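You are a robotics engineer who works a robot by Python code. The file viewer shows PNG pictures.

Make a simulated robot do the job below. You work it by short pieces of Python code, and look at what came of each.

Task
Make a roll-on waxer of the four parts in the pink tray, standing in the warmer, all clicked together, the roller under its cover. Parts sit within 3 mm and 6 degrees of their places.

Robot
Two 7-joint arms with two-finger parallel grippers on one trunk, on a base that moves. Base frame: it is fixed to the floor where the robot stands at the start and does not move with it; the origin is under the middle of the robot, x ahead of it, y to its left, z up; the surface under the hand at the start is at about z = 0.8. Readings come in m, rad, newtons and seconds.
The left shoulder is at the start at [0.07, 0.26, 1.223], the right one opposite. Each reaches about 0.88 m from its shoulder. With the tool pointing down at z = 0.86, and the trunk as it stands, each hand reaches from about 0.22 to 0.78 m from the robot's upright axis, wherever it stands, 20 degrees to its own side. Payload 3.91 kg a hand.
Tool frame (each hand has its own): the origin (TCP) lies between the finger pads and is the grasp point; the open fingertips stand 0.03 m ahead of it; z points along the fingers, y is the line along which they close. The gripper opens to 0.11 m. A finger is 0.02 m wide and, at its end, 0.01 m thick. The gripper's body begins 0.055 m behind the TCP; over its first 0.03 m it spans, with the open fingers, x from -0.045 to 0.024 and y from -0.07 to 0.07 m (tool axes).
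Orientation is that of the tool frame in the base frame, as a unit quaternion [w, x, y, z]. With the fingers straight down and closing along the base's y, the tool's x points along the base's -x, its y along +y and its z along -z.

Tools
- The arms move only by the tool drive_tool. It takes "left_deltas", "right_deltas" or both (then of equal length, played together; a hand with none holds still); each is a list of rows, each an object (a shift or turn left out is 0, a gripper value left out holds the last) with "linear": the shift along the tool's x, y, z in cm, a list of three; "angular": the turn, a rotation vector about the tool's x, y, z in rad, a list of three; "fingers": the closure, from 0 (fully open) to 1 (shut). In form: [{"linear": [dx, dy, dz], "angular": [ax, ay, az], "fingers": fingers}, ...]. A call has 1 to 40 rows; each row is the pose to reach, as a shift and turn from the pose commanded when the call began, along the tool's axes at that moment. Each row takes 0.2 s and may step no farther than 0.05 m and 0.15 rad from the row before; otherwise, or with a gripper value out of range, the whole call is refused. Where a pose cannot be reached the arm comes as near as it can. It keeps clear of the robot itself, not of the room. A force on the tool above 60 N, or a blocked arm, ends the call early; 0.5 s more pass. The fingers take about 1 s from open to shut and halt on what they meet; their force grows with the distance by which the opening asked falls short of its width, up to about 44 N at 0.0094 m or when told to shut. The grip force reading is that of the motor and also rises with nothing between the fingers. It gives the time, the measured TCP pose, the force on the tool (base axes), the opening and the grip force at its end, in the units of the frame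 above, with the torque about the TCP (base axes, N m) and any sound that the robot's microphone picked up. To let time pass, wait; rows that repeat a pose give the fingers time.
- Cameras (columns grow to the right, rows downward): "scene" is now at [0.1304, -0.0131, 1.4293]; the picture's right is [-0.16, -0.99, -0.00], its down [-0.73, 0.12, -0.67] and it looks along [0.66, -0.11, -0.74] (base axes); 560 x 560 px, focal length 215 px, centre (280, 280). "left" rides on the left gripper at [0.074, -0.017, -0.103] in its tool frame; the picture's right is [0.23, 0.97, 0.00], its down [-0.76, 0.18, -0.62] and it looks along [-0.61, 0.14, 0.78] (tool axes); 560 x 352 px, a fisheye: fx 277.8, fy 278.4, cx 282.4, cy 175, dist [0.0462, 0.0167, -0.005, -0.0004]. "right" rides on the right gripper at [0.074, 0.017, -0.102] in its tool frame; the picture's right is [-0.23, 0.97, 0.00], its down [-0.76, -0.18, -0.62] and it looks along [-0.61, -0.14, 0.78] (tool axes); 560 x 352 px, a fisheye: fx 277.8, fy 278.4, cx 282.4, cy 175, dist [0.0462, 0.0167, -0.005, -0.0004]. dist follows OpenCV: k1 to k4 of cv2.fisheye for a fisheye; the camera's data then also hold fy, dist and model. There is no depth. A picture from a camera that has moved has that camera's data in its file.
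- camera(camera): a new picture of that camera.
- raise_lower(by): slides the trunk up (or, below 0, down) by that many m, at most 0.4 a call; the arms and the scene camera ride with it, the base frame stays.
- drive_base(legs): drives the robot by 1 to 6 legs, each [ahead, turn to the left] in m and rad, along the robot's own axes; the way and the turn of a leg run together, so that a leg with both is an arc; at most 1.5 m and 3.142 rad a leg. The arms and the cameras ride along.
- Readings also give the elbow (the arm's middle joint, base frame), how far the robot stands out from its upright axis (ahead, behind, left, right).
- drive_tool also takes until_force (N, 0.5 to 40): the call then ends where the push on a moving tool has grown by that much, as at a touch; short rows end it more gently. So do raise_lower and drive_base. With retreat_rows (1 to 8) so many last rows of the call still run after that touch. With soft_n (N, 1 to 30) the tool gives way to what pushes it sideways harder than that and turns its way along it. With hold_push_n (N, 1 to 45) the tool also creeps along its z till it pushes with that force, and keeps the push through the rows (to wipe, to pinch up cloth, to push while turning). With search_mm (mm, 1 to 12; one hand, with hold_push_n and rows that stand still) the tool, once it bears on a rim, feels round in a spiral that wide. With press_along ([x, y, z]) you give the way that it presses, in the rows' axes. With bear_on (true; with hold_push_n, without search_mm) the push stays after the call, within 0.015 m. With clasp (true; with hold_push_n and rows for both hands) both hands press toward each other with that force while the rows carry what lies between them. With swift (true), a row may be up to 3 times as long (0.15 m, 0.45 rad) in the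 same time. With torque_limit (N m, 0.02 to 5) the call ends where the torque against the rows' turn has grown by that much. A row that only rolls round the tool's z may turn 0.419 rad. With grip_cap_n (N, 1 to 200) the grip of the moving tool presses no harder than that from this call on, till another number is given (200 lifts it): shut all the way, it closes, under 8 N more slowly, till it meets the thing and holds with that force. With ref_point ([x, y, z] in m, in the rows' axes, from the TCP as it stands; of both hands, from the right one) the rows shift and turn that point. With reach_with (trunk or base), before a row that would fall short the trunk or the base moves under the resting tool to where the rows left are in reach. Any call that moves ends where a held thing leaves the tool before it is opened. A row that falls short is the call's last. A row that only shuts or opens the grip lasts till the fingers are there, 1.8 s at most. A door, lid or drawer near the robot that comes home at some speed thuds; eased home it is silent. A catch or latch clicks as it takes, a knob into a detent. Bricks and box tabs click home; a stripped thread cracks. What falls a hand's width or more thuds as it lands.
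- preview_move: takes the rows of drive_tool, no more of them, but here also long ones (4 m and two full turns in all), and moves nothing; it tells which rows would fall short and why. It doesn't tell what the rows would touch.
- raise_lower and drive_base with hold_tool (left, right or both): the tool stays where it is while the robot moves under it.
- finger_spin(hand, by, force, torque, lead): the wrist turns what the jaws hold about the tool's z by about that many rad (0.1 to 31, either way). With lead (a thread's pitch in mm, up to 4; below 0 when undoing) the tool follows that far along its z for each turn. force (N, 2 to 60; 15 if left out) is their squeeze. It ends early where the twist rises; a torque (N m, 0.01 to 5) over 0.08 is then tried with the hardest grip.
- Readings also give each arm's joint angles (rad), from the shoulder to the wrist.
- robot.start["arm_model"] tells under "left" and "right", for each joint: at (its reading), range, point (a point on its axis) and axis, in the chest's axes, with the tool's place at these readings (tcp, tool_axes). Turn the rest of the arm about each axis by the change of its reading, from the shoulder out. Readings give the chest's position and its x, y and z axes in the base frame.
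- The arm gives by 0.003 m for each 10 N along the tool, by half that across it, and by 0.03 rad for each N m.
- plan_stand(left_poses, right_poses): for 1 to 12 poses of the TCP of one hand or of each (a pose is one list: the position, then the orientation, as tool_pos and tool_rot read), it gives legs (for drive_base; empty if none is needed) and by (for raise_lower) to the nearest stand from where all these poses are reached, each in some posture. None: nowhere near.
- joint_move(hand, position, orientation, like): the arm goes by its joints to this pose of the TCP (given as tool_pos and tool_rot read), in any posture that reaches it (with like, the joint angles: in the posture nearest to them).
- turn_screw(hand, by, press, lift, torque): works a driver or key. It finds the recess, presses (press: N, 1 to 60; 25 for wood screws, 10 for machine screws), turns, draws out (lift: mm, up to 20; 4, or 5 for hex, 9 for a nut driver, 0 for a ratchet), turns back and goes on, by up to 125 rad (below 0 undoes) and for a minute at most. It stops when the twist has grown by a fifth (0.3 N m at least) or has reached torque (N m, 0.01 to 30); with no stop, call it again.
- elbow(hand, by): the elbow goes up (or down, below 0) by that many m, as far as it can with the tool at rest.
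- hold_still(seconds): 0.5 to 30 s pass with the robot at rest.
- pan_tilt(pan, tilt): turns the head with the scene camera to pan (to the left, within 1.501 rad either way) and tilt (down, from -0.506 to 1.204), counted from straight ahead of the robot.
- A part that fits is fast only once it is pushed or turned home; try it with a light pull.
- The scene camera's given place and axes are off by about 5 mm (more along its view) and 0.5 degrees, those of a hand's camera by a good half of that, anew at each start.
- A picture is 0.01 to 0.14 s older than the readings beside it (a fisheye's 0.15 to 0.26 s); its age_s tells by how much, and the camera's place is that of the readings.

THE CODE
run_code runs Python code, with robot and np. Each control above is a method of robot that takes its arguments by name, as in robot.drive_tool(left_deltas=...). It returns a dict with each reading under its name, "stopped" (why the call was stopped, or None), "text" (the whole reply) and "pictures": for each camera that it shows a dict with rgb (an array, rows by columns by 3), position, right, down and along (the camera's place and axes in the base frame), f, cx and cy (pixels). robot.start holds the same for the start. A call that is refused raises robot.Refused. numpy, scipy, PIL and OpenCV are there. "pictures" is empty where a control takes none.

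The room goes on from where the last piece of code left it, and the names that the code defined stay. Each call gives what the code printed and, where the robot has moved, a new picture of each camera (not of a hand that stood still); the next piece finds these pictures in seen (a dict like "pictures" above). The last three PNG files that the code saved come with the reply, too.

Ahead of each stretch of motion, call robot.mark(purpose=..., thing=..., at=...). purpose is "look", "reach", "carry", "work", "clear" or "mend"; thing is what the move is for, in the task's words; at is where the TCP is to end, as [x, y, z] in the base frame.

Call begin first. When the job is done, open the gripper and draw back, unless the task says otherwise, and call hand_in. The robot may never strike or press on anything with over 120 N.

Request:
begin()

```text
The code runs in /workdir/runs/start0.
time: 0.0
left_tool_pos: [0.6261, 0.0954, 1.112]
left_tool_rot: [0.0, 0.0, 1.0, 0.0]
left_force: [1.2, -0.2, -0.4]
left_ft_torque: [0.0, 0.02, -0.02]
left_finger_gap: 0.1101
left_grip_force: 0.1
left_joint angles: [2.002, -0.009, -2.014, 0.977, -1.459, 0.604, 2.492]
left_elbow: [0.4184, 0.2296, 1.3674]
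right_tool_pos: [0.5236, -0.3564, 1.1246]
right_tool_rot: [0.0, 0.0, 1.0, 0.0]
right_force: [1.1, 0.4, 0.7]
right_ft_torque: [0.01, 0.0, 0.01]
right_finger_gap: 0.1099
right_grip_force: 0.1
right_joint angles: [2.215, 0.719, -2.073, 1.705, -1.459, 0.457, 2.461]
right_elbow: [0.3208, -0.4895, 1.39]
trunk travel left (down, up): [-0.733, 0.207]
robot x, y, heading: [0.0016, -0.0024, 0.001]
stands out: [0.679, 0.284, 0.326, 0.571]
chest position: [0.0003, -0.0, 1.2226]
chest axes: [[1.0, 0.0, -0.0002], [0.0, 1.0, 0.0001], [0.0002, -0.0001, 1.0]]
head pan, tilt: [-0.161, 0.838]
at 0 s; pictures: scene, right, left
```

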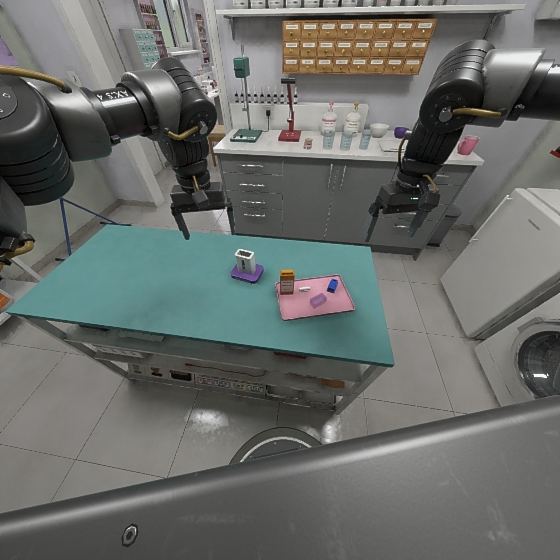

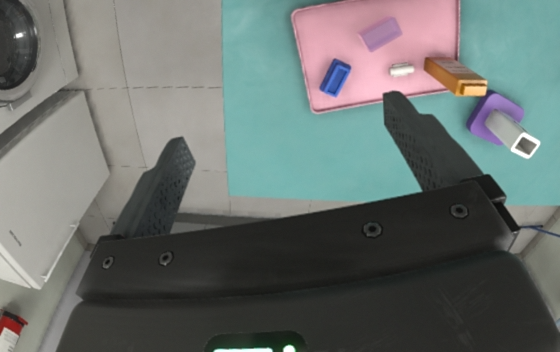

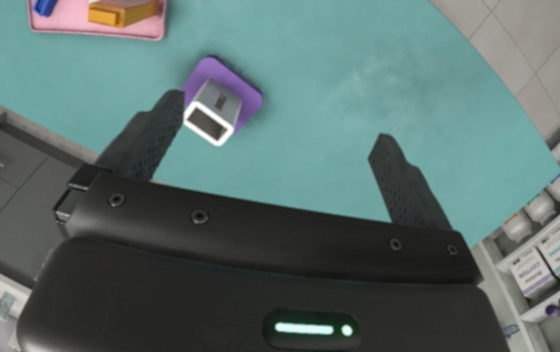

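```python
import cv2, json
from PIL import Image
print({k:(v if k not in('pictures','arm_model','text') else '') for k,v in robot.start.items()})
P0=robot.start['pictures']
for k,p in P0.items():
    print(k,{a:b for a,b in p.items() if a!='rgb'})
def crop(p,x0,y0,x1,y1,s,name):
    im=p['rgb'] if isinstance(p,dict) else p
    c=cv2.resize(np.ascontiguousarray(im[y0:y1,x0:x1]).astype(np.uint8),None,fx=s,fy=s,interpolation=cv2.INTER_CUBIC)
    Image.fromarray(c).save(name)
crop(P0['scene'],220,235,370,330,7,'a.png')
crop(P0['right'],280,0,560,180,4,'b.png')
crop(P0['left'],0,0,280,170,4,'c.png')
print(robot.start['arm_model'])
```

```text
{'stopped': None, 'text': '', 'time': 0.0, 'left_tool_pos': [0.6261, 0.0954, 1.112], 'left_tool_rot': [0.0, 0.0, 1.0, 0.0], 'left_force': [1.2, -0.2, -0.4], 'left_ft_torque': [0.0, 0.02, -0.02], 'left_finger_gap': 0.1101, 'left_grip_force': 0.1, 'left_joint angles': [2.002, -0.009, -2.014, 0.977, -1.459, 0.604, 2.492], 'left_elbow': [0.4184, 0.2296, 1.3674], 'right_tool_pos': [0.5236, -0.3564, 1.1246], 'right_tool_rot': [0.0, 0.0, 1.0, 0.0], 'right_force': [1.1, 0.4, 0.7], 'right_ft_torque': [0.01, 0.0, 0.01], 'right_finger_gap': 0.1099, 'right_grip_force': 0.1, 'right_joint angles': [2.215, 0.719, -2.073, 1.705, -1.459, 0.457, 2.461], 'right_elbow': [0.3208, -0.4895, 1.39], 'trunk travel left (down, up)': [-0.733, 0.207], 'robot x, y, heading': [0.0016, -0.0024, 0.001], 'stands out': [0.679, 0.284, 0.326, 0.571], 'chest position': [0.0003, -0.0, 1.2226], 'chest axes': [[1.0, 0.0, -0.0002], [0.0, 1.0, 0.0001], [0.0002, -0.0001, 1.0]], 'head pan, tilt': [-0.161, 0.838], 'pictures': '', 'arm_model': ''}
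scene {'position': array([ 0.1304, -0.0131,  1.4293]), 'right': array([-1.591e-01, -9.873e-01, -1.000e-04]), 'down': array([-0.734 ,  0.1183, -0.6688]), 'along': array([ 0.6603, -0.1063, -0.7434]), 'f': 214.7, 'cx': 280.0, 'cy': 280.0, 'age_s': 0.017}
right {'position': array([ 0.45  , -0.3385,  1.2258]), 'right': array([ 0.2274,  0.9737, -0.0015]), 'down': array([ 0.7626, -0.1772,  0.6221]), 'along': array([ 0.6056, -0.1426, -0.783 ]), 'f': 277.8, 'cx': 282.4, 'cy': 175.0, 'fy': 278.4, 'dist': array([ 0.0462,  0.0167, -0.005 , -0.0004]), 'model': 'fisheye', 'age_s': 0.174}
left {'position': array([0.551 , 0.0804, 1.2135]), 'right': array([-2.276e-01,  9.737e-01,  1.000e-04]), 'down': array([0.7615, 0.1779, 0.6232]), 'along': array([ 0.6068,  0.1419, -0.782 ]), 'f': 277.8, 'cx': 282.4, 'cy': 175.0, 'fy': 278.4, 'dist': array([ 0.0462,  0.0167, -0.005 , -0.0004]), 'model': 'fisheye', 'age_s': 0.198}
{'left': {'at': [2.00277, -0.00855, -2.01446, 0.97686, -1.45997, 0.60319, 2.49163], 'range': [[-1.15192, 2.96706], [-0.40143, 2.56563], [-2.56563, 2.56563], [0.03491, 2.51327], [-1.46608, 1.46608], [-2.00713, 2.00713], [-3.00197, 3.00197]], 'point': [[0.0698, 0.188, 0.0001], [0.0698, 0.2603, 0.0], [0.1728, 0.2594, 0.0476], [0.4187, 0.2291, 0.1463], [0.5902, 0.0698, 0.1427], [0.6252, 0.0964, 0.0789], [0.6252, 0.0964, 0.0239]], 'axis': [[0.0, -1.0, 0.0001], [-0.4188, 0.0001, 0.9081], [-0.9081, 0.0085, -0.4188], [0.3816, 0.4291, -0.8187], [-0.6559, -0.4984, -0.5669], [-0.6051, 0.7961, 0.0001], [0.0004, 0.0002, 1.0]], 'slides': [False, False, False, False, False, False, False], 'tcp': [0.6251, 0.0963, -0.1111], 'tool_axes': [[-1.0, 0.0, 0.0004], [0.0, 1.0, -0.0002], [-0.0004, -0.0002, -1.0]]}, 'right': {'at': [2.21412, 0.7189, -2.07363, 1.70449, -1.45997, 0.45815, 2.46091], 'range':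 [[-1.15192, 2.96706], [-0.40143, 2.56563], [-2.56563, 2.56563], [0.03491, 2.51327], [-1.46608, 1.46608], [-2.00713, 2.00713], [-3.00197, 3.00197]], 'point': [[0.0698, -0.1876, 0.0001], [0.0698, -0.26, 0.0001], [0.1381, -0.3347, 0.0514], [0.3208, -0.4887, 0.1698], [0.4965, -0.3342, 0.1605], [0.5231, -0.3558, 0.0909], [0.5231, -0.3558, 0.0359]], 'axis': [[0.0, -1.0, 0.0001], [0.6, -0.0001, -0.8], [0.602, -0.6585, 0.4516], [-0.2718, 0.3628, 0.8914], [0.6968, -0.5647, 0.4423], [0.6297, 0.7769, -0.0001], [0.0, -0.0001, -1.0]], 'slides': [False, False, False, False, False, False, False], 'tcp': [0.5231, -0.3558, -0.0991], 'tool_axes': [[-1.0, 0.0004, 0.0], [0.0004, 1.0, -0.0001], [0.0, -0.0001, -1.0]]}}
at 0 s; pictures: a.png, b.png, c.png
```

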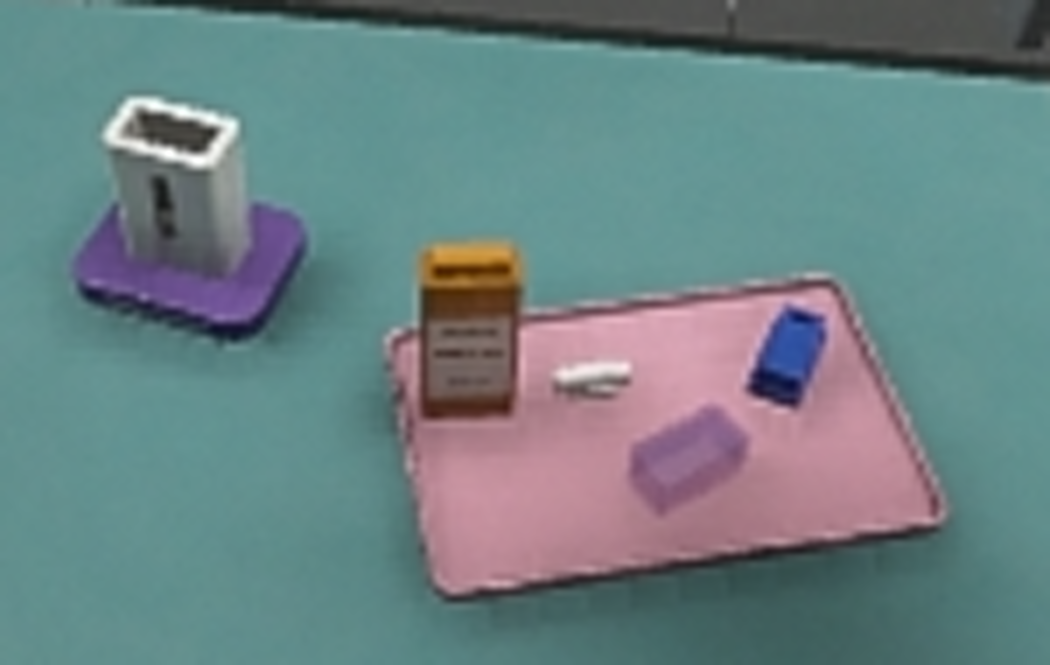

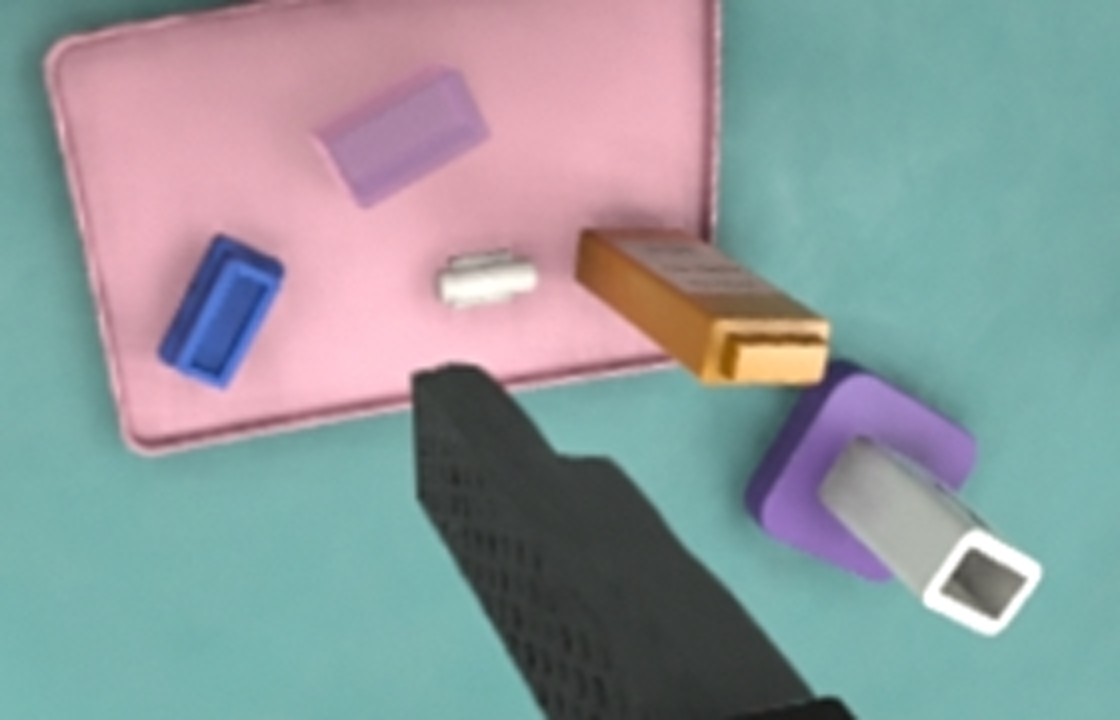

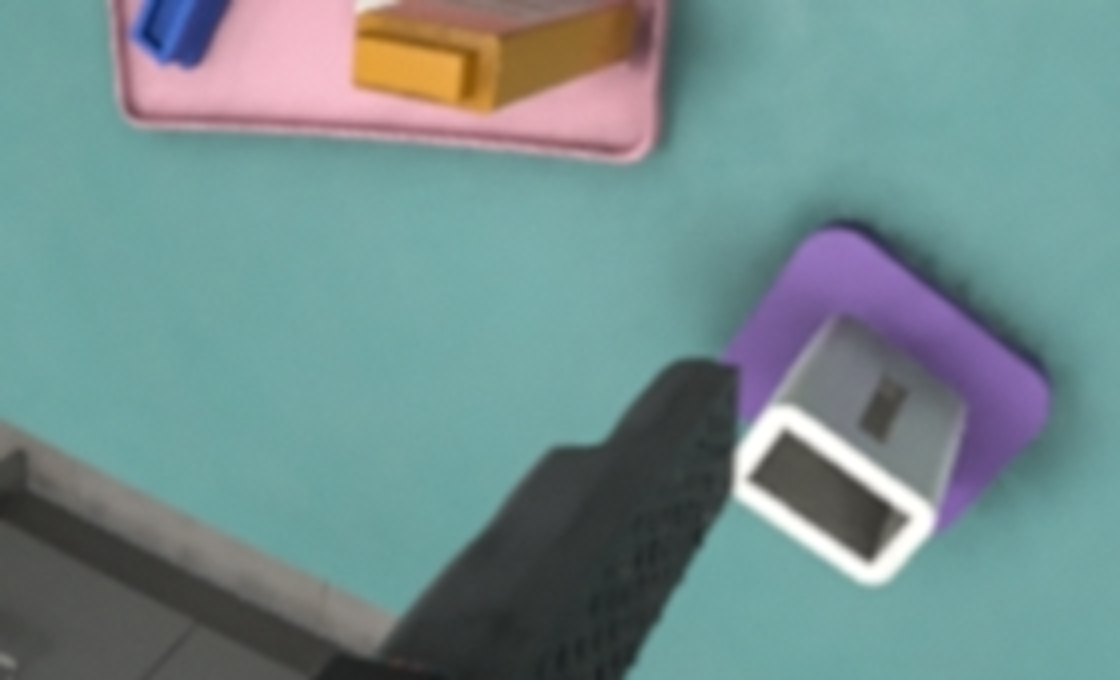

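```python
from scipy.spatial.transform import Rotation as Rot
def camR(p):
    R=np.stack([p['right'],p['down'],p['along']],1).astype(float)
    u,s,vt=np.linalg.svd(R); return u@vt
def ray(p,u,v):
    if p.get('model')=='fisheye':
        K=np.array([[p['f'],0,p['cx']],[0,p['fy'],p['cy']],[0,0,1.]])
        xd=(u-p['cx'])/p['f']; yd=(v-p['cy'])/p['fy']
        td=np.hypot(xd,yd); k=p['dist']; t=td
        for i in range(20):
            t=t-(t*(1+k[0]*t**2+k[1]*t**4+k[2]*t**6+k[3]*t**8)-td)/(1+3*k[0]*t**2+5*k[1]*t**4+7*k[2]*t**6+9*k[3]*t**8)
        d=np.array([np.sin(t)*xd/max(td,1e-12),np.sin(t)*yd/max(td,1e-12),np.cos(t)])
    else:
        d=np.array([(u-p['cx'])/p['f'],(v-p['cy'])/p['f'],1.]); d/=np.linalg.norm(d)
    return np.array(p['position'],float),camR(p)@d
def proj(p,X):
    X=np.atleast_2d(np.array(X,float)); c=(X-np.array(p['position']))@camR(p)
    if p.get('model')=='fisheye':
        r=np.hypot(c[:,0],c[:,1]); t=np.arctan2(r,c[:,2]); k=p['dist']
        td=t*(1+k[0]*t**2+k[1]*t**4+k[2]*t**6+k[3]*t**8)
        s=td/np.maximum(r,1e-12)
        return np.stack([p['cx']+p['f']*c[:,0]*s,p['cy']+p['fy']*c[:,1]*s],1)
    return np.stack([p['cx']+p['f']*c[:,0]/c[:,2],p['cy']+p['f']*c[:,1]/c[:,2]],1)
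def onz(p,u,v,z):
    o,d=ray(p,u,v); return o+d*(z-o[2])/d[2]
def tri(obs):
    A=np.zeros((3,3));b=np.zeros(3)
    rs=[ray(*o) for o in obs]
    for o,d in rs:
        M=np.eye(3)-np.outer(d,d);A+=M;b+=M@o
    X=np.linalg.solve(A,b)
    return X,[round(float(np.linalg.norm(np.cross(X-o,d))),4) for o,d in rs]
np.set_printoptions(precision=4,suppress=True,linewidth=150)
S=lambda x,y:(P0['scene'],220+(x+.5)/7-.5,235+(y+.5)/7-.5)
R_=lambda x,y:(P0['right'],280+(x+.5)/4-.5,(y+.5)/4-.5)
L_=lambda x,y:(P0['left'],(x+.5)/4-.5,(y+.5)/4-.5)
print('warmer top',tri([S(173,131),R_(982,582),L_(830,494)]))
print('cart top',tri([S(470,254),R_(778,362),L_(408,68)]))
print('roller',tri([S(592,375),R_(487,283)]))
print('head',tri([S(790,345),R_(230,322)]))
print('cover',tri([S(690,455),R_(405,140)]))
print('tray far right',tri([S(832,277),R_(135,447),L_(125,122)]))
print('tray far left',tri([S(388,335),L_(650,155)]))
print('tray near right',tri([S(945,520),R_(52,48)]))
for o in [L_(785,428),L_(748,480),L_(872,563),L_(910,515)]: print(onz(*o,0.9))
for o in [R_(975,547),R_(942,592),R_(995,618),R_(1025,575)]: print(onz(*o,0.9))
```

```text
warmer top (array([0.731 , 0.0218, 0.9094]), [0.0079, 0.0052, 0.004])
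cart top (array([ 0.6119, -0.1134,  0.9176]), [0.0071, 0.0048, 0.0036])
roller (array([ 0.6093, -0.1833,  0.822 ]), [0.0058, 0.0058])
head (array([ 0.6037, -0.2876,  0.8338]), [0.006, 0.006])
cover (array([ 0.5454, -0.2161,  0.8323]), [0.0044, 0.0044])
tray far right (array([ 0.6581, -0.3311,  0.8147]), [0.0092, 0.0071, 0.0043])
tray far left (array([ 0.654 , -0.0748,  0.8254]), [0.0049, 0.0049])
tray near right (array([ 0.4937, -0.3307,  0.825 ]), [0.0052, 0.0052])
[0.7124 0.0067 0.9   ]
[ 0.7333 -0.0045  0.9   ]
[0.7564 0.0395 0.9   ]
[0.7355 0.05   0.9   ]
[0.7131 0.0154 0.9   ]
[0.7339 0.0031 0.9   ]
[0.7553 0.0425 0.9   ]
[0.7339 0.0533 0.9   ]
at 0 s; pictures: none, as the robot has not moved
```

```python
ps=P0['scene']
for uv in [(7,311),(394,364),(371,247),(105,225)]:
    print(uv,onz(ps,*uv,0.81))
for uv in [(340,412),(130,378),(280,428)]:
    print(uv,onz(ps,*uv,0.0),onz(ps,*uv,0.25))
def Rdown(yaw):
    return Rot.from_euler('z',yaw).as_matrix()@np.diag([-1.,1,-1])
def quat(R):
    q=Rot.from_matrix(R).as_quat(); return [float(q[3]),float(q[0]),float(q[1]),float(q[2])]
def q2R(q): return Rot.from_quat([q[1],q[2],q[3],q[0]]).as_matrix()
d=np.radians
poses=[[0.612,-0.113,0.91]+quat(Rdown(d(-10))),[0.735,0.025,1.03]+quat(Rdown(d(-28))),[0.735,0.025,0.92]+quat(Rdown(d(-28))),[0.735,0.025,0.98]+quat(Rdown(d(62))),[0.604,-0.288,0.85]+quat(Rdown(d(-40)))]
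print(robot.plan_stand(right_poses=poses))
crop(ps,0,200,560,480,2,'a.png')
crop(P0['right'],0,0,560,352,2,'b.png')
```

```text
(7, 311) [0.6883 0.8468 0.81  ]
(394, 364) [ 0.3083 -0.3731  0.81  ]
(371, 247) [ 0.8125 -0.5379  0.81  ]
(105, 225) [1.1892 0.7102 0.81  ]
(340, 412) [ 0.3341 -0.3962  0.    ] [ 0.2985 -0.3292  0.25  ]
(130, 378) [0.7252 0.8557 0.    ] [0.6212 0.7038 0.25  ]
(280, 428) [ 0.3136 -0.0425  0.    ] [ 0.2815 -0.0373  0.25  ]
{'stopped': None, 'text': 'legs: [[0.0, 1.107], [0.1677, 0.0], [0.0, -0.845]]\nby: 0.0', 'legs': [[0.0, 1.107], [0.1677, 0.0], [0.0, -0.845]], 'by': 0.0, 'pictures': {}}
at 0 s; pictures: scene, a.png, b.png
```

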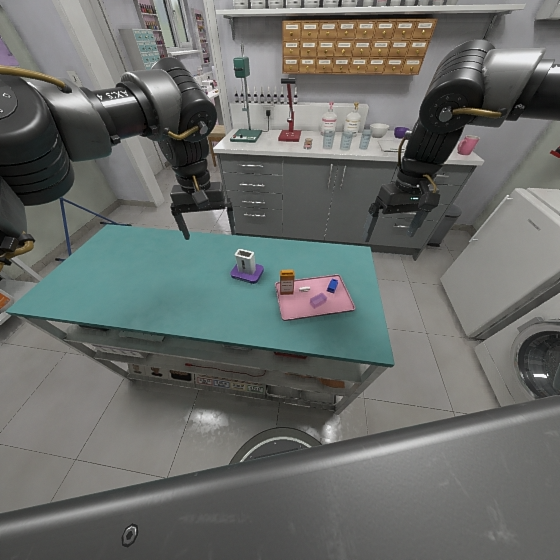

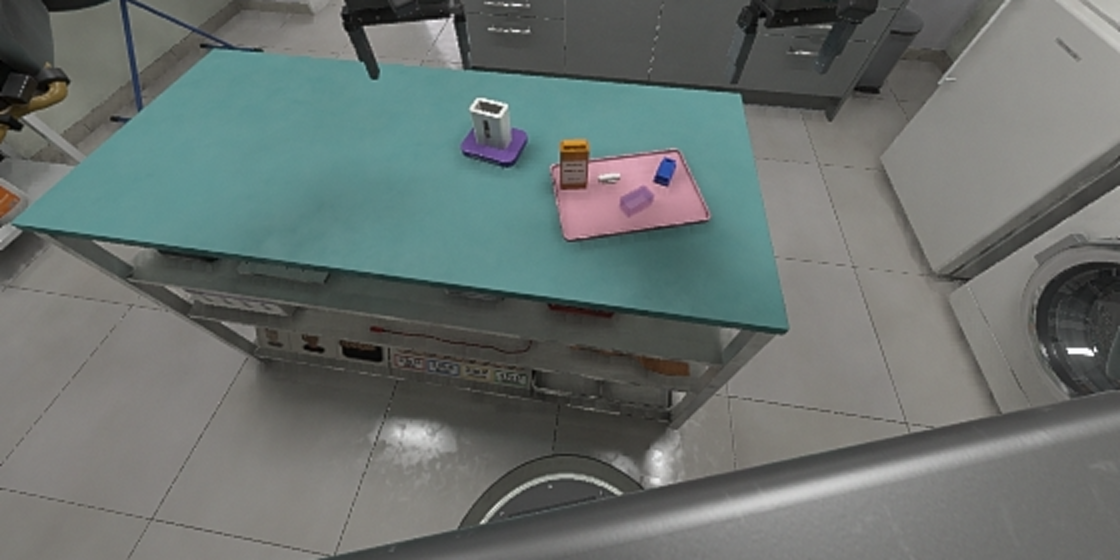

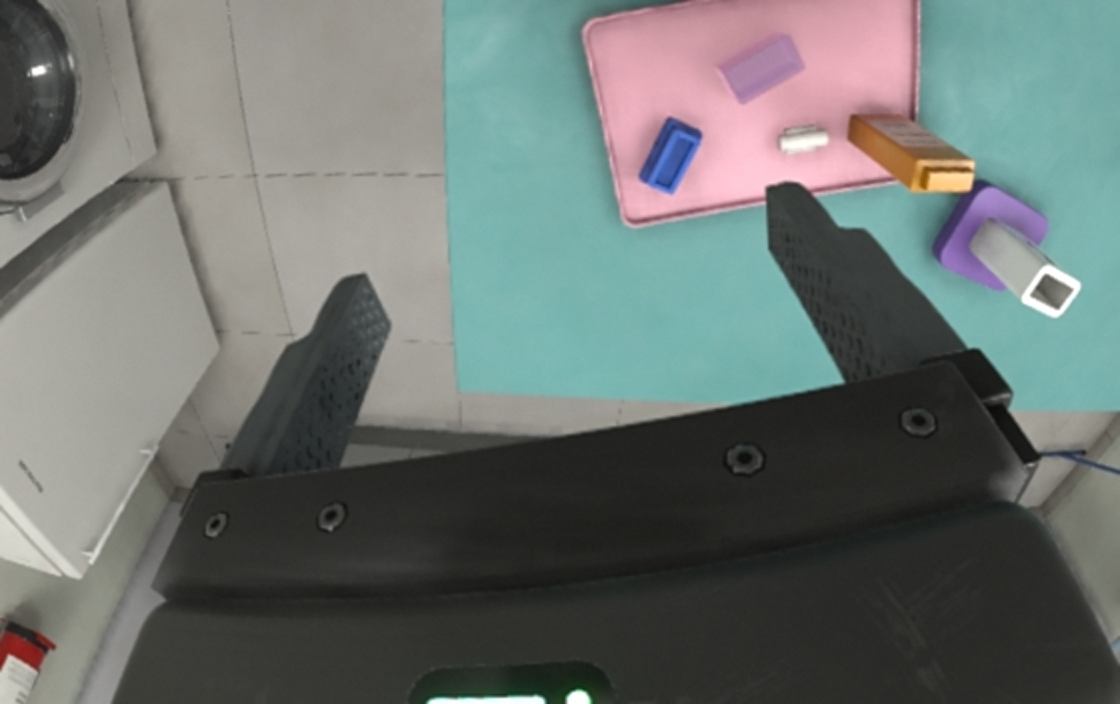

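```python
from scipy.optimize import least_squares
AM=robot.start['arm_model']
def fk(h,q):
    m=AM[h]; R=np.eye(3); t=np.zeros(3)
    for i in range(7):
        a=np.array(m['axis'][i]);a/=np.linalg.norm(a); p=np.array(m['point'][i])
        Ri=Rot.from_rotvec(a*(q[i]-m['at'][i])).as_matrix(); ti=p-Ri@p
        t=R@ti+t; R=R@Ri
    return R@np.array(m['tcp'])+t, R@np.array(m['tool_axes']).T
def ik(h,p,R,stand=(0,0,0,1.2226),q0=None):
    Rb=Rot.from_euler('z',stand[2]).as_matrix()
    pl=Rb.T@(np.array(p)-np.array([stand[0],stand[1],stand[3]])); Rl=Rb.T@R
    m=AM[h]; rg=np.array(m['range']); q0=np.array(m['at']) if q0 is None else np.array(q0)
    def f(q):
        pp,RR=fk(h,q); return np.r_[pp-pl,0.2*Rot.from_matrix(RR@Rl.T).as_rotvec(),0.0005*(q-q0)]
    s=least_squares(f,np.clip(q0,rg[:,0]+.011,rg[:,1]-.011),bounds=(rg[:,0]+.01,rg[:,1]-.01))
    return s.x,np.linalg.norm(s.fun[:6])
T=[([0.612,-0.113,0.92],-10),([0.735,0.025,1.05],-28),([0.735,0.025,0.93],-28),([0.735,0.025,0.98],62),([0.735,0.025,0.98],-118),([0.604,-0.288,0.85],-40),([0.604,-0.288,0.85],50),([0.545,-0.216,0.85],20),([0.61,-0.18,0.85],90),([0.61,-0.18,0.85],-90)]
for st in [(0,0,0,1.2226),(0.08,0.014,0.35,1.2226),(0.08,0.02,0.5,1.2226)]:
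    print(st)
    for p,y in T:
        q,e=ik('right',p,Rdown(d(y)),st); print('  ',p,y,q.round(2),round(e,4))
```

```text
(0, 0, 0, 1.2226)
   [0.612, -0.113, 0.92] -10 [ 1.7   0.1  -2.03  1.18 -1.2   0.28  2.85] 0.0
   [0.735, 0.025, 1.05] -28 [ 1.77 -0.39 -2.49  0.31 -1.07  0.95  2.99] 0.054
   [0.735, 0.025, 0.93] -28 [ 1.56 -0.39 -2.43  0.25 -1.    0.76  2.99] 0.0552
   [0.735, 0.025, 0.98] 62 [ 1.69 -0.38 -2.56  0.42 -0.85  0.89  1.68] 0.0471
   [0.735, 0.025, 0.98] -118 [ 1.4  -0.39 -0.07  0.19 -0.05 -1.51  2.51] 0.0254
   [0.604, -0.288, 0.85] -40 [ 1.47  0.49 -1.78  1.2  -1.29  0.01  2.99] 0.0
   [0.604, -0.288, 0.85] 50 [ 1.69  0.41 -2.31  1.31 -0.92  0.27  1.66] 0.0
   [0.545, -0.216, 0.85] 20 [ 1.64  0.41 -2.12  1.58 -1.05  0.06  2.4 ] 0.0
   [0.61, -0.18, 0.85] 90 [ 1.71  0.15 -2.4   1.27 -0.81  0.35  1.2 ] 0.0
   [0.61, -0.18, 0.85] -90 [ 1.3  -0.01 -0.5   0.04 -1.41 -1.07  2.99] 0.0405
(0.08, 0.014, 0.35, 1.2226)
   [0.612, -0.113, 0.92] -10 [ 1.46  0.86 -1.57  1.89 -1.46  0.    2.99] 0.0407
   [0.735, 0.025, 1.05] -28 [ 1.9   0.16 -2.14  0.92 -1.46  0.64  2.99] 0.0341
   [0.735, 0.025, 0.93] -28 [ 1.59  0.26 -1.78  0.92 -1.46  0.2   2.99] 0.0285
   [0.735, 0.025, 0.98] 62 [ 1.89  0.29 -2.2   1.33 -1.12  0.42  1.88] 0.0
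   [0.735, 0.025, 0.98] -118 [ 1.44 -0.    0.16  0.04 -0.64 -1.83  2.99] 0.0899
   [0.604, -0.288, 0.85] -40 [ 0.65  1.23 -0.8   1.85 -1.46 -0.21  2.99] 0.0368
   [0.604, -0.288, 0.85] 50 [ 1.8   1.16 -2.34  1.99 -1.02 -0.13  1.81] 0.0
   [0.545, -0.216, 0.85] 20 [ 1.69  1.02 -2.24  2.23 -1.07 -0.28  2.69] 0.0
   [0.61, -0.18, 0.85] 90 [ 1.73  0.86 -2.28  2.   -1.   -0.13  1.41] 0.0
   [0.61, -0.18, 0.85] -90 [ 1.17  0.28 -2.56  0.04 -1.46  1.35  2.99] 0.1718
(0.08, 0.02, 0.5, 1.2226)
   [0.612, -0.113, 0.92] -10 [ 1.35  1.14 -1.44  2.04 -1.46 -0.02  2.99] 0.0465
   [0.735, 0.025, 1.05] -28 [ 1.95  0.42 -2.17  1.11 -1.46  0.64  2.99] 0.0536
   [0.735, 0.025, 0.93] -28 [ 1.58  0.55 -1.75  1.12 -1.46  0.21  2.99] 0.0484
   [0.735, 0.025, 0.98] 62 [ 1.92  0.56 -2.18  1.55 -1.16  0.31  1.95] 0.0
   [0.735, 0.025, 0.98] -118 [ 1.45  0.27 -2.56  0.04 -1.46  1.48  2.99] 0.2428
   [0.604, -0.288, 0.85] -40 [ 2.14  1.62 -2.56  2.01 -1.09 -0.13  2.99] 0.0397
   [0.604, -0.288, 0.85] 50 [ 1.9   1.46 -2.39  2.07 -1.12 -0.19  1.75] 0.0
   [0.545, -0.216, 0.85] 20 [ 1.76  1.28 -2.34  2.33 -1.08 -0.35  2.66] 0.0
   [0.61, -0.18, 0.85] 90 [ 1.78  1.12 -2.33  2.12 -1.03 -0.21  1.4 ] 0.0
   [0.61, -0.18, 0.85] -90 [ 0.02  0.01  0.52  2.19 -0.   -2.    1.56] 0.0525
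at 0 s; pictures: none, as the robot has not moved
```

```python
T=[([0.612,-0.113,0.92],80),([0.735,0.025,1.06],62),([0.735,0.025,0.93],62),([0.604,-0.288,0.85],140),([0.545,-0.216,0.85],110),([0.61,-0.18,0.85],90)]
st=(0.069,0.0105,0.30,1.2226)
for p,y in T:
    q,e=ik('right',p,Rdown(d(y)),st); print('  ',p,y,q.round(2),round(e,4))
robot.mark(purpose="reach",thing="warmer and pink tray",at=[0.675,-0.175,1.125])
r=robot.drive_base(legs=[[0.07,0.30]])
print(r['text'])
```

```text
[0.612, -0.113, 0.92] 80 [ 1.84  0.64 -2.15  1.96 -1.1   0.05  1.74] 0.0
   [0.735, 0.025, 1.06] 62 [ 2.02  0.15 -2.27  1.17 -1.15  0.64  1.79] 0.0
   [0.735, 0.025, 0.93] 62 [ 1.79  0.16 -2.27  1.16 -1.02  0.45  1.84] 0.0
   [0.604, -0.288, 0.85] 140 [ 1.85  1.01 -2.45  1.93 -0.92 -0.07  0.26] 0.0
   [0.545, -0.216, 0.85] 110 [ 1.71  0.91 -2.26  2.16 -1.03 -0.23  1.1 ] 0.0
   [0.61, -0.18, 0.85] 90 [ 1.73  0.77 -2.27  1.92 -0.98 -0.08  1.39] 0.0
time: 2.0
left_tool_pos: [0.6374, 0.285, 1.1107]
left_tool_rot: [0.0, -0.148, 0.989, 0.0]
left_force: [0.0, -0.4, 0.2]
left_ft_torque: [0.01, 0.05, 0.04]
left_finger_gap: 0.1101
left_grip_force: 0.1
left_joint angles: [2.002, -0.009, -2.012, 0.977, -1.461, 0.602, 2.492]
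left_elbow: [0.4001, 0.3503, 1.3685]
right_tool_pos: [0.6731, -0.1766, 1.123]
right_tool_rot: [0.0, -0.149, 0.989, 0.0]
right_force: [-0.7, -0.7, 0.2]
right_ft_torque: [0.0, -0.03, 0.01]
right_finger_gap: 0.1099
right_grip_force: 0.1
right_joint angles: [2.213, 0.719, -2.073, 1.703, -1.461, 0.459, 2.459]
right_elbow: [0.5205, -0.3634, 1.3895]
trunk travel left (down, up): [-0.733, 0.207]
robot x, y, heading: [0.0687, 0.0095, 0.296]
stands out: [0.679, 0.284, 0.326, 0.571]
chest position: [0.0681, 0.0098, 1.2231]
chest axes: [[0.9556, 0.2947, 0.0003], [-0.2947, 0.9556, 0.0005], [-0.0002, -0.0006, 1.0]]
head pan, tilt: [-0.161, 0.838]
at 2 s; pictures: scene, right, left
```

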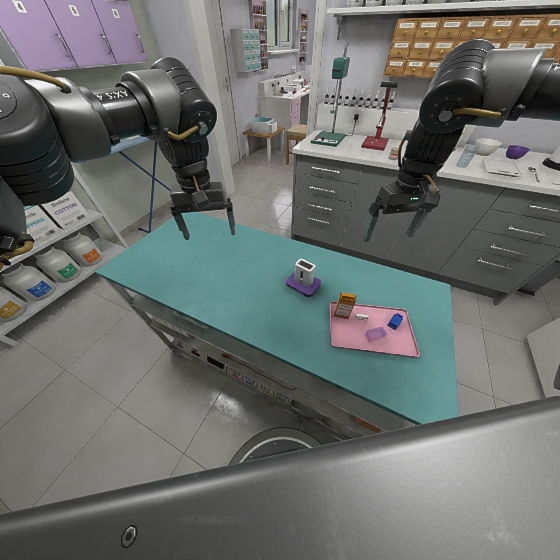

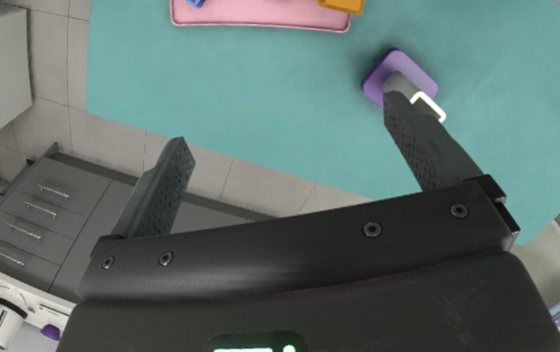

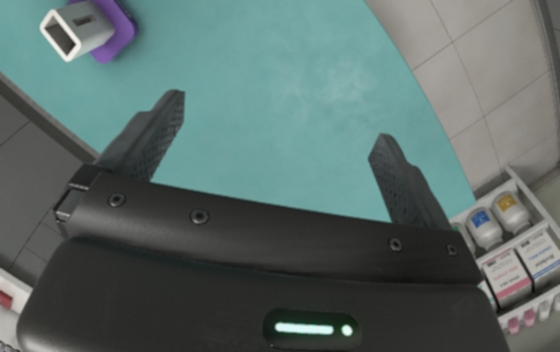

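```python
from scipy.interpolate import PchipInterpolator
from scipy.spatial.transform import Slerp
LOG=[]
P1=dict(seen); r1=r
cmd={'p':np.array(r['right_tool_pos']),'R':Rdown(0.299)}
last=r
def yaw_of(R): return np.degrees(np.arctan2(-R[1,0],-R[0,0]))
def show(r):
    R=q2R(r['right_tool_rot'])
    print('t',r['time'],'pos',r['right_tool_pos'],'yaw %.2f'%yaw_of(R),'z-axis',R[:,2].round(4),'F',r['right_force'],'T',r['right_ft_torque'],'gap',r['right_finger_gap'],'grip',r['right_grip_force'],'stopped',r['stopped'],'| cmd',cmd['p'])
    std=('time','left_','right_','trunk','robot x','stands','chest','head pan')
    for l in r['text'].split('\n'):
        if not l.startswith(std): print('   >',l)
def mkrows(poses,fing=None):
    rows=[]
    for i,(p,R) in enumerate(poses):
        row={'linear':[float(x) for x in cmd['R'].T@(np.array(p)-cmd['p'])*100],'angular':[float(x) for x in Rot.from_matrix(cmd['R'].T@R).as_rotvec()]}
        if fing is not None:
            f=fing[i] if hasattr(fing,'__len__') else fing
            if f is not None: row['fingers']=float(f)
        rows.append(row)
    return rows
def path(wps,v=0.035,w=0.13,nmin=2):
    ps=[cmd['p']]+[np.array(p,float) for p,_ in wps]; Rs=[cmd['R']]+[R for _,R in wps]
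    rv=[Rot.from_matrix(cmd['R'].T@R).as_rotvec() for R in Rs]
    s=[0]
    for i in range(1,len(ps)):
        s.append(s[-1]+max(np.linalg.norm(ps[i]-ps[i-1])/v,np.linalg.norm(rv[i]-rv[i-1])/w,1e-3))
    f=PchipInterpolator(s,np.c_[np.array(ps),np.array(rv)])
    n=max(nmin,int(np.ceil(s[-1])))
    while True:
        t=np.arange(0,n+1)/n; u=0.5*t+0.5*(3*t**2-2*t**3)
        X=f(u*s[-1]); D=np.diff(X,axis=0)
        if np.linalg.norm(D[:,:3],axis=1).max()<=min(0.048,v*1.3) and np.linalg.norm(D[:,3:],axis=1).max()<=0.147: break
        n+=1
    return [(x[:3],cmd['R']@Rot.from_rotvec(x[3:]).as_matrix()) for x in X[1:]]
def run(poses,fing=None,name='',**kw):
    global last
    r=robot.drive_tool(right_deltas=mkrows(poses,fing),**kw)
    cmd['p'],cmd['R']=np.array(poses[-1][0],float),poses[-1][1]
    if r['stopped'] or 'hold_push_n' in kw or 'soft_n' in kw:
        cmd['p']=np.array(r['right_tool_pos'])
    last=r; LOG.append((name,r,dict(cmd))); show(r); return r
V={}
def snap(name,cam='right'):
    rr=robot.camera(camera=cam); p=rr['pictures'][cam]
    p=dict(p); p['tp']=np.array(last['right_tool_pos']); p['tR']=q2R(last['right_tool_rot']); p['cp']=cmd['p'].copy(); p['cR']=cmd['R'].copy(); p['q']=last['right_joint angles']; p['gap']=last['right_finger_gap']
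    V[name]=p; return p
def gapf(g): return float(np.clip(1-g/0.11,0,1))
ps_=path([([0.603,-0.20,1.01],Rdown(d(62)))])
print(len(ps_),robot.preview_move(right_deltas=mkrows(ps_))['text'])
robot.mark(purpose="reach",thing="wax cartridge",at=[0.612,-0.113,0.92])
r=run(ps_,gapf(0.06),'to cart 1')
p=snap('c1'); print({a:b for a,b in p.items() if a!='rgb'})
crop(p,0,0,560,260,2.5,'a.png')
```

```text
7 every row is in reach
t 4.0 pos [0.6041, -0.1993, 1.0091] yaw 62.10 z-axis [ 0.0027 -0.0007 -1.    ] F [-0.2, 0.0, -0.2] T [0.04, -0.01, 0.02] gap 0.0602 grip 0.1 stopped None | cmd [ 0.603 -0.2    1.01 ]
   > right joints allow a turn about the tool's z of: [1.047, -4.887]
{'position': array([ 0.5546, -0.2568,  1.1125]), 'right': array([-0.7565,  0.6541, -0.0029]), 'down': array([0.5096, 0.5922, 0.6241]), 'along': array([ 0.4099,  0.4706, -0.7814]), 'f': 277.8, 'cx': 282.4, 'cy': 175.0, 'fy': 278.4, 'dist': array([ 0.0462,  0.0167, -0.005 , -0.0004]), 'model': 'fisheye', 'age_s': 0.196, 'tp': array([ 0.6041, -0.1993,  1.0091]), 'tR': array([[-0.4679, -0.8838,  0.0027],
       [-0.8838,  0.4679, -0.0007],
       [-0.0007, -0.0027, -1.    ]]), 'cp': array([ 0.603, -0.2  ,  1.01 ]), 'cR': array([[-0.4695, -0.8829,  0.    ],
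       [-0.8829,  0.4695,  0.    ],
       [ 0.    ,  0.    , -1.    ]]), 'q': [2.15, 0.853, -2.255, 2.098, -1.194, 0.206, 1.939], 'gap': 0.0602}
at 4 s; pictures: scene, right, a.png
```

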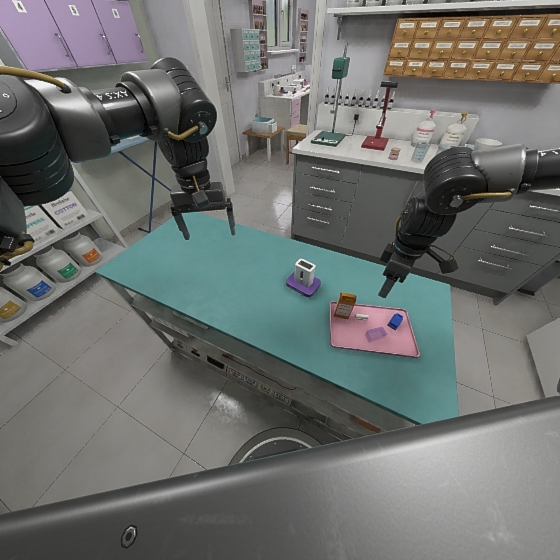

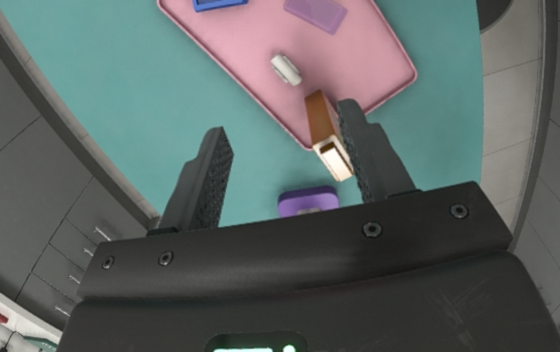

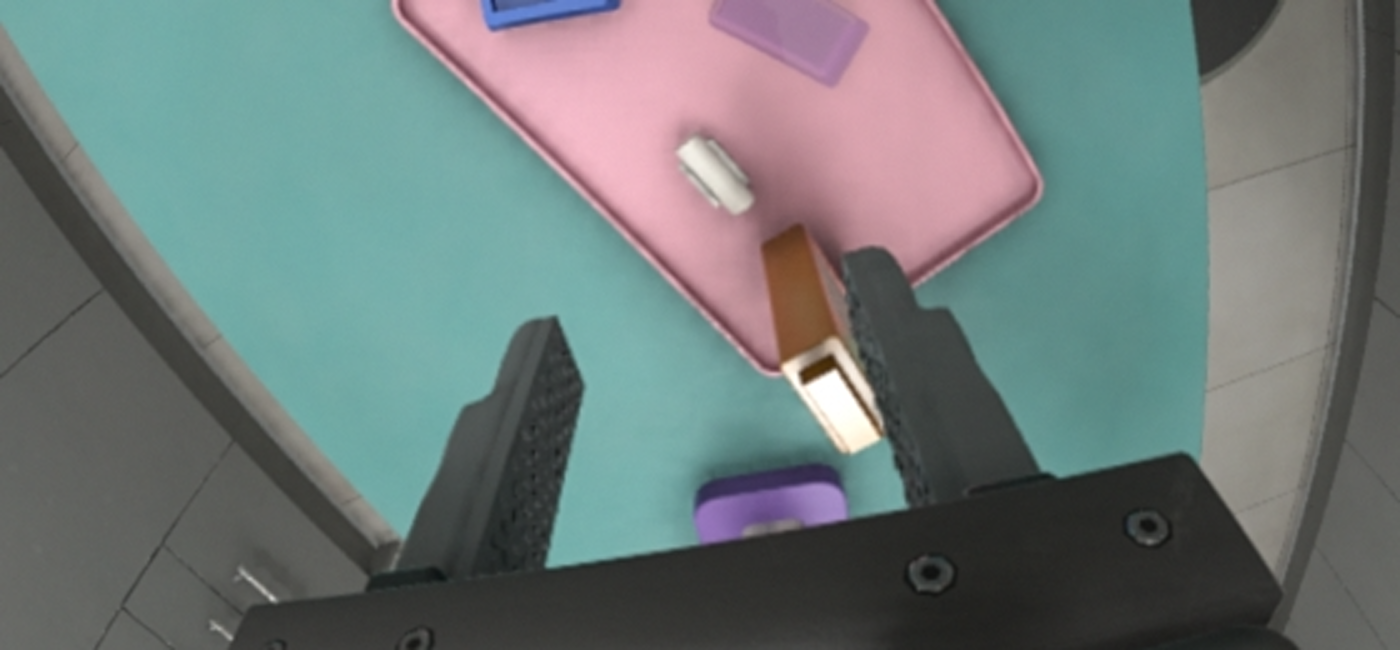

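```python
def zoom(p,x0,y0,x1,y1,s,name,pts=None,lines=None,grid=10,gain=None):
    im=p['rgb'] if isinstance(p,dict) else p
    im=np.asarray(im,float)[y0:y1,x0:x1]
    if gain is not None: im=255*(np.clip(im/255,0,1)**gain)
    c=np.clip(cv2.resize(im,None,fx=s,fy=s,interpolation=cv2.INTER_CUBIC),0,255).astype(np.uint8)
    T=lambda u,v:(int(round(((u-x0+.5)*s-.5)*16)),int(round(((v-y0+.5)*s-.5)*16)))
    if grid:
        for u in range((x0//grid+1)*grid,x1,grid):
            X=T(u,0)[0]//16; cv2.line(c,(X,0),(X,8),(255,255,0),1); cv2.putText(c,str(u),(X-12,20),0,0.4,(255,255,0),1)
        for v in range((y0//grid+1)*grid,y1,grid):
            Y=T(0,v)[1]//16; cv2.line(c,(0,Y),(8,Y),(255,255,0),1); cv2.putText(c,str(v),(10,Y+4),0,0.4,(255,255,0),1)
    if pts is not None:
        for u,v in pts: cv2.circle(c,T(u,v),48,(255,0,0),1,cv2.LINE_AA,4)
    if lines is not None:
        for L in lines:
            col=L[2] if len(L)>2 else (0,255,0)
            uv=proj(p,np.linspace(L[0],L[1],8))
            for i in range(7): cv2.line(c,T(*uv[i]),T(*uv[i+1]),col,1,cv2.LINE_AA,4)
    if name: Image.fromarray(c).save(name)
    return c
def Z(x0,y0,s): return lambda x,y:(x0+(x+.5)/s-.5,y0+(y+.5)/s-.5)
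p2=robot.camera(camera='right')['pictures']['right']
print(np.std(p2['rgb'].astype(float)-p['rgb']),p2['position'],p['position'])
zoom(p,260,40,380,190,7,'a.png')
zoom(P0['right'],410,40,550,170,8,'b.png')
zoom(P1['left'],20,0,150,80,8,'c.png');
```

```text
3.857896437597484 [ 0.5546 -0.2568  1.1125] [ 0.5546 -0.2568  1.1125]
at 4 s; pictures: a.png, b.png, c.png
```

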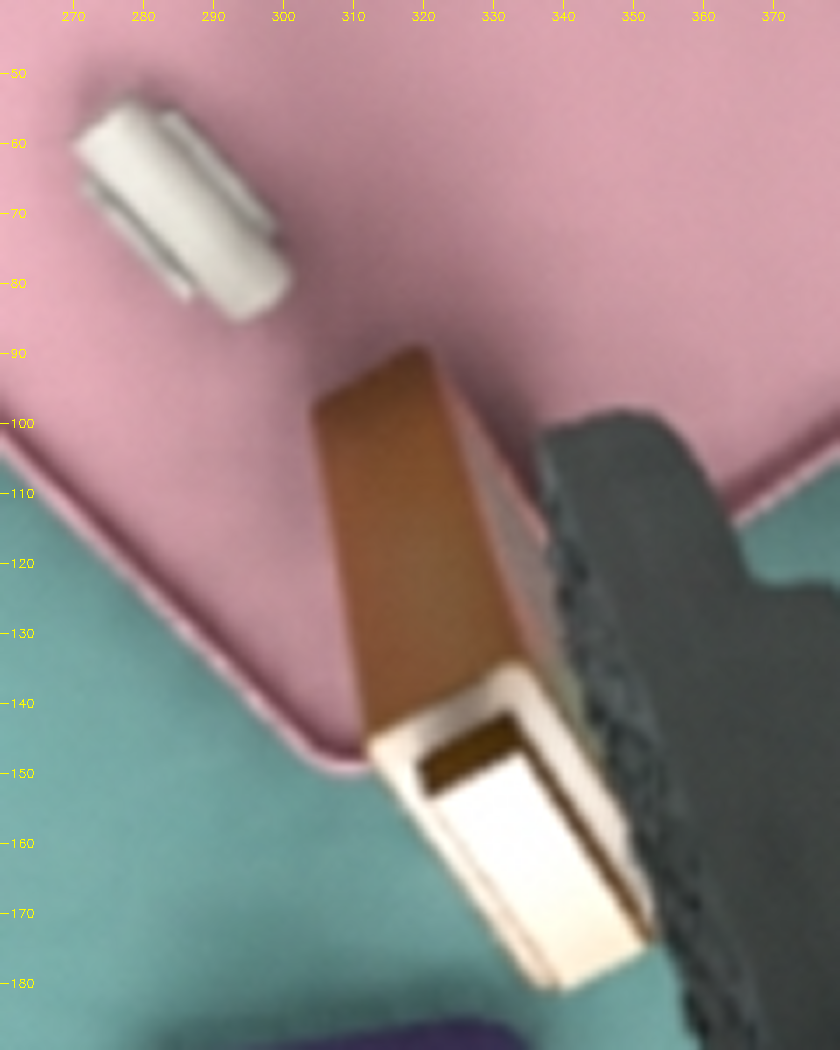

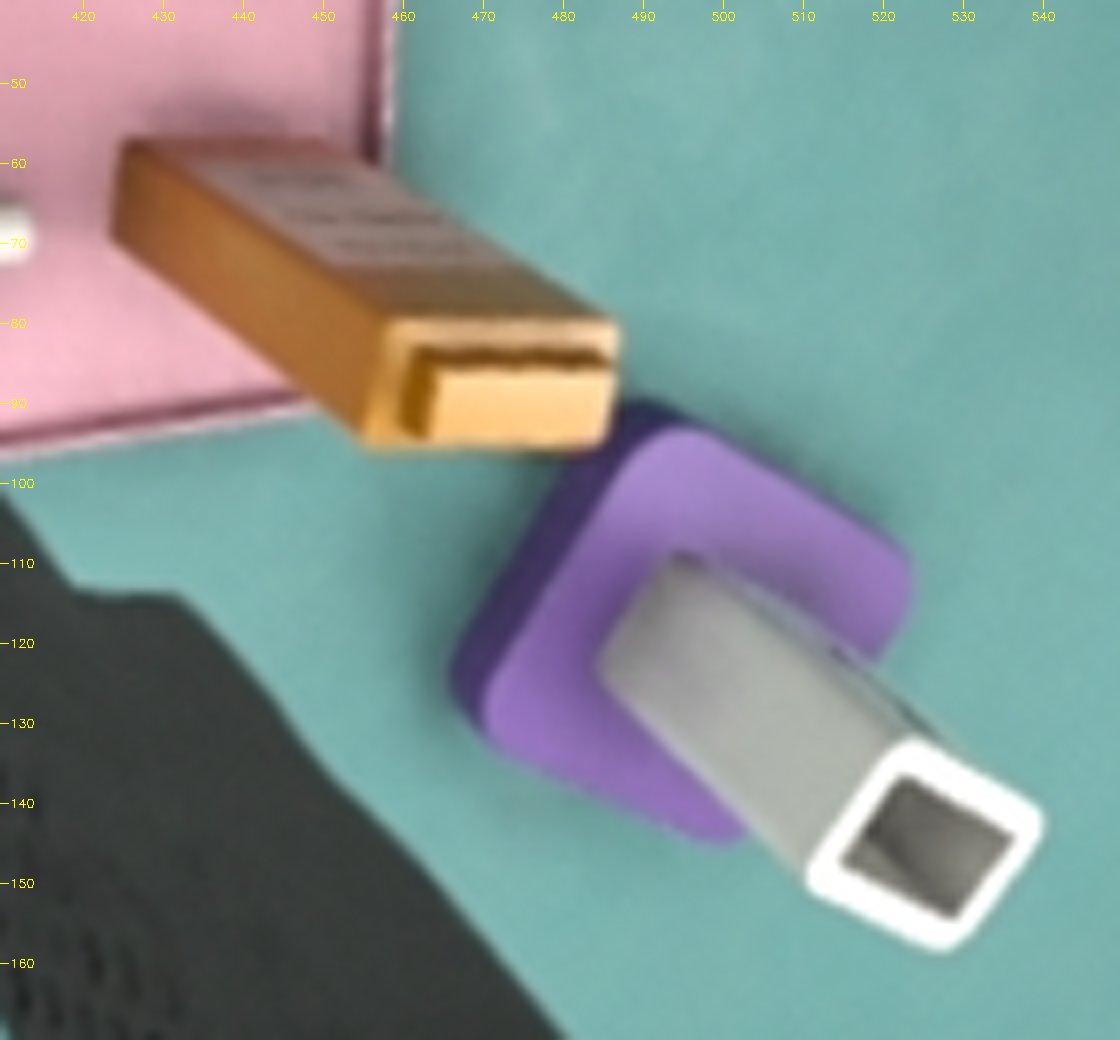

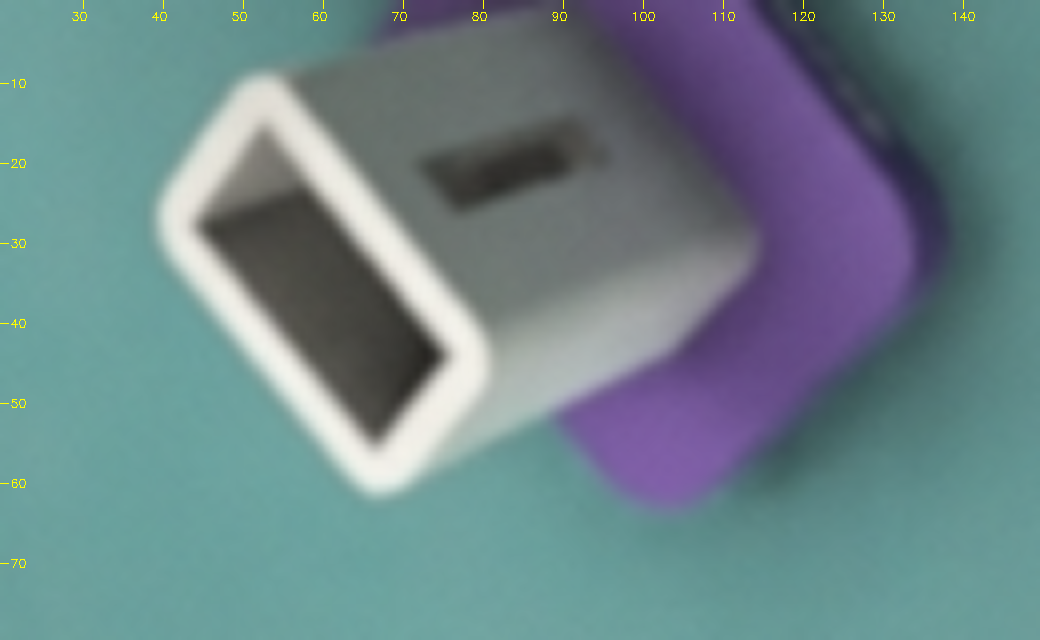

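```python
def snap(name,cam='right',n=5):
    ims=[robot.camera(camera=cam)['pictures'][cam] for i in range(n)]
    p=dict(ims[-1]); p['rgb']=np.mean([i['rgb'].astype(float) for i in ims],0)
    p['tp']=np.array(last['right_tool_pos']); p['tR']=q2R(last['right_tool_rot']); p['cp']=cmd['p'].copy(); p['cR']=cmd['R'].copy(); p['q']=last['right_joint angles']; p['gap']=last['right_finger_gap']
    V[name]=p; return p
p=snap('c1'); snap('L1','left'); snap('S1','scene')
za=Z(260,40,7); zb=Z(410,40,8); zc=Z(20,0,8)
A=lambda x,y:(V['c1'],*za(x,y)); B=lambda x,y:(P0['right'],*zb(x,y)); C=lambda x,y:(P1['left'],*zc(x,y))
for n,o in dict(neck_nr=[A(523,750),B(438,367)],neck_fr=[A(428,797),B(428,447)],neck_nl=[A(650,945),B(615,368)],neck_fl=[A(562,995),B(603,447)],sh_nr=[A(520,655),B(390,317)],sh_fr=[A(364,738),B(362,450)],bot_nr=[A(425,340),B(125,138)],bot_fr=[A(308,408),B(108,237)],roller=[A(183,210),R_(487,283)]).items(): print(n,tri(o))
for n,o in dict(nr=[B(905,773),C(264,122),L_(785,428)],fr=[B(840,860),C(192,226),L_(748,480)],fl=[B(953,920),C(376,452),L_(872,563)],nl=[B(1017,838),C(452,355),L_(910,515)]).items(): print(n,tri(o),tri(o[1:]))
# finger tip in tool frame
def tool_ray(p,u,v):
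    o,dd=ray(p,u,v); return p['tR'].T@(o-p['tp']),p['tR'].T@dd
for (u,v),y in [((556/2.5,316/2.5),-0.0301),((584/2.5,383/2.5),-0.0301),(za(540,428),0.0301)]:
    o,dd=tool_ray(p,u,v); print(o,o+dd*(y-o[1])/dd[1])
```

```text
neck_nr (array([ 0.6099, -0.1188,  0.8941]), [0.0003, 0.0003])
neck_fr (array([ 0.6231, -0.1226,  0.8979]), [0.0009, 0.0009])
neck_nl (array([ 0.6144, -0.0796,  0.8944]), [0.0003, 0.0003])
neck_fl (array([ 0.6293, -0.0807,  0.8953]), [0.0001, 0.0001])
sh_nr (array([ 0.6037, -0.1248,  0.8847]), [0.0012, 0.0012])
sh_fr (array([ 0.6269, -0.1304,  0.8885]), [0.0009, 0.0009])
bot_nr (array([ 0.5998, -0.1315,  0.7864]), [0.0021, 0.0021])
bot_fr (array([ 0.6264, -0.1299,  0.7741]), [0.0023, 0.0023])
roller (array([ 0.6142, -0.1801,  0.7985]), [0.0023, 0.0023])
nr (array([0.7086, 0.0072, 0.907 ]), [0.0014, 0.0017, 0.0011]) (array([0.7071, 0.0093, 0.9116]), [0.0006, 0.0006])
fr (array([ 0.7293, -0.004 ,  0.9066]), [0.002, 0.0023, 0.0014]) (array([ 0.7273, -0.0014,  0.9123]), [0.0009, 0.0009])
fl (array([0.7536, 0.0389, 0.9055]), [0.0016, 0.0025, 0.0014]) (array([0.7515, 0.0406, 0.9104]), [0.0015, 0.0015])
nl (array([0.7326, 0.0499, 0.9061]), [0.0011, 0.0018, 0.0009]) (array([0.7318, 0.0507, 0.9086]), [0.0011, 0.0011])
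[ 0.0739  0.0166 -0.1035] [ 0.0132 -0.0301  0.0252]
[ 0.0739  0.0166 -0.1035] [-0.0052 -0.0301  0.0262]
[ 0.0739  0.0166 -0.1035] [0.0169 0.0301 0.0195]
at 4 s; pictures: none, as the robot has not moved
```

```python
r=run(path([([0.616,-0.108,0.965],Rdown(d(82)))]),gapf(0.06),'to cart 2')
p=snap('c2')
zoom(p,180,30,400,220,5,'a.png');
```

```text
t 5.1 pos [0.6168, -0.1088, 0.9637] yaw 81.81 z-axis [-0.0032 -0.0054 -1.    ] F [-0.4, -0.8, -0.7] T [0.0, -0.03, 0.02] gap 0.0602 grip 0.1 stopped None | cmd [ 0.616 -0.108  0.965]
   > right joints allow a turn about the tool's z of: [1.222, -4.712]
at 5 s; pictures: scene, right, a.png
```

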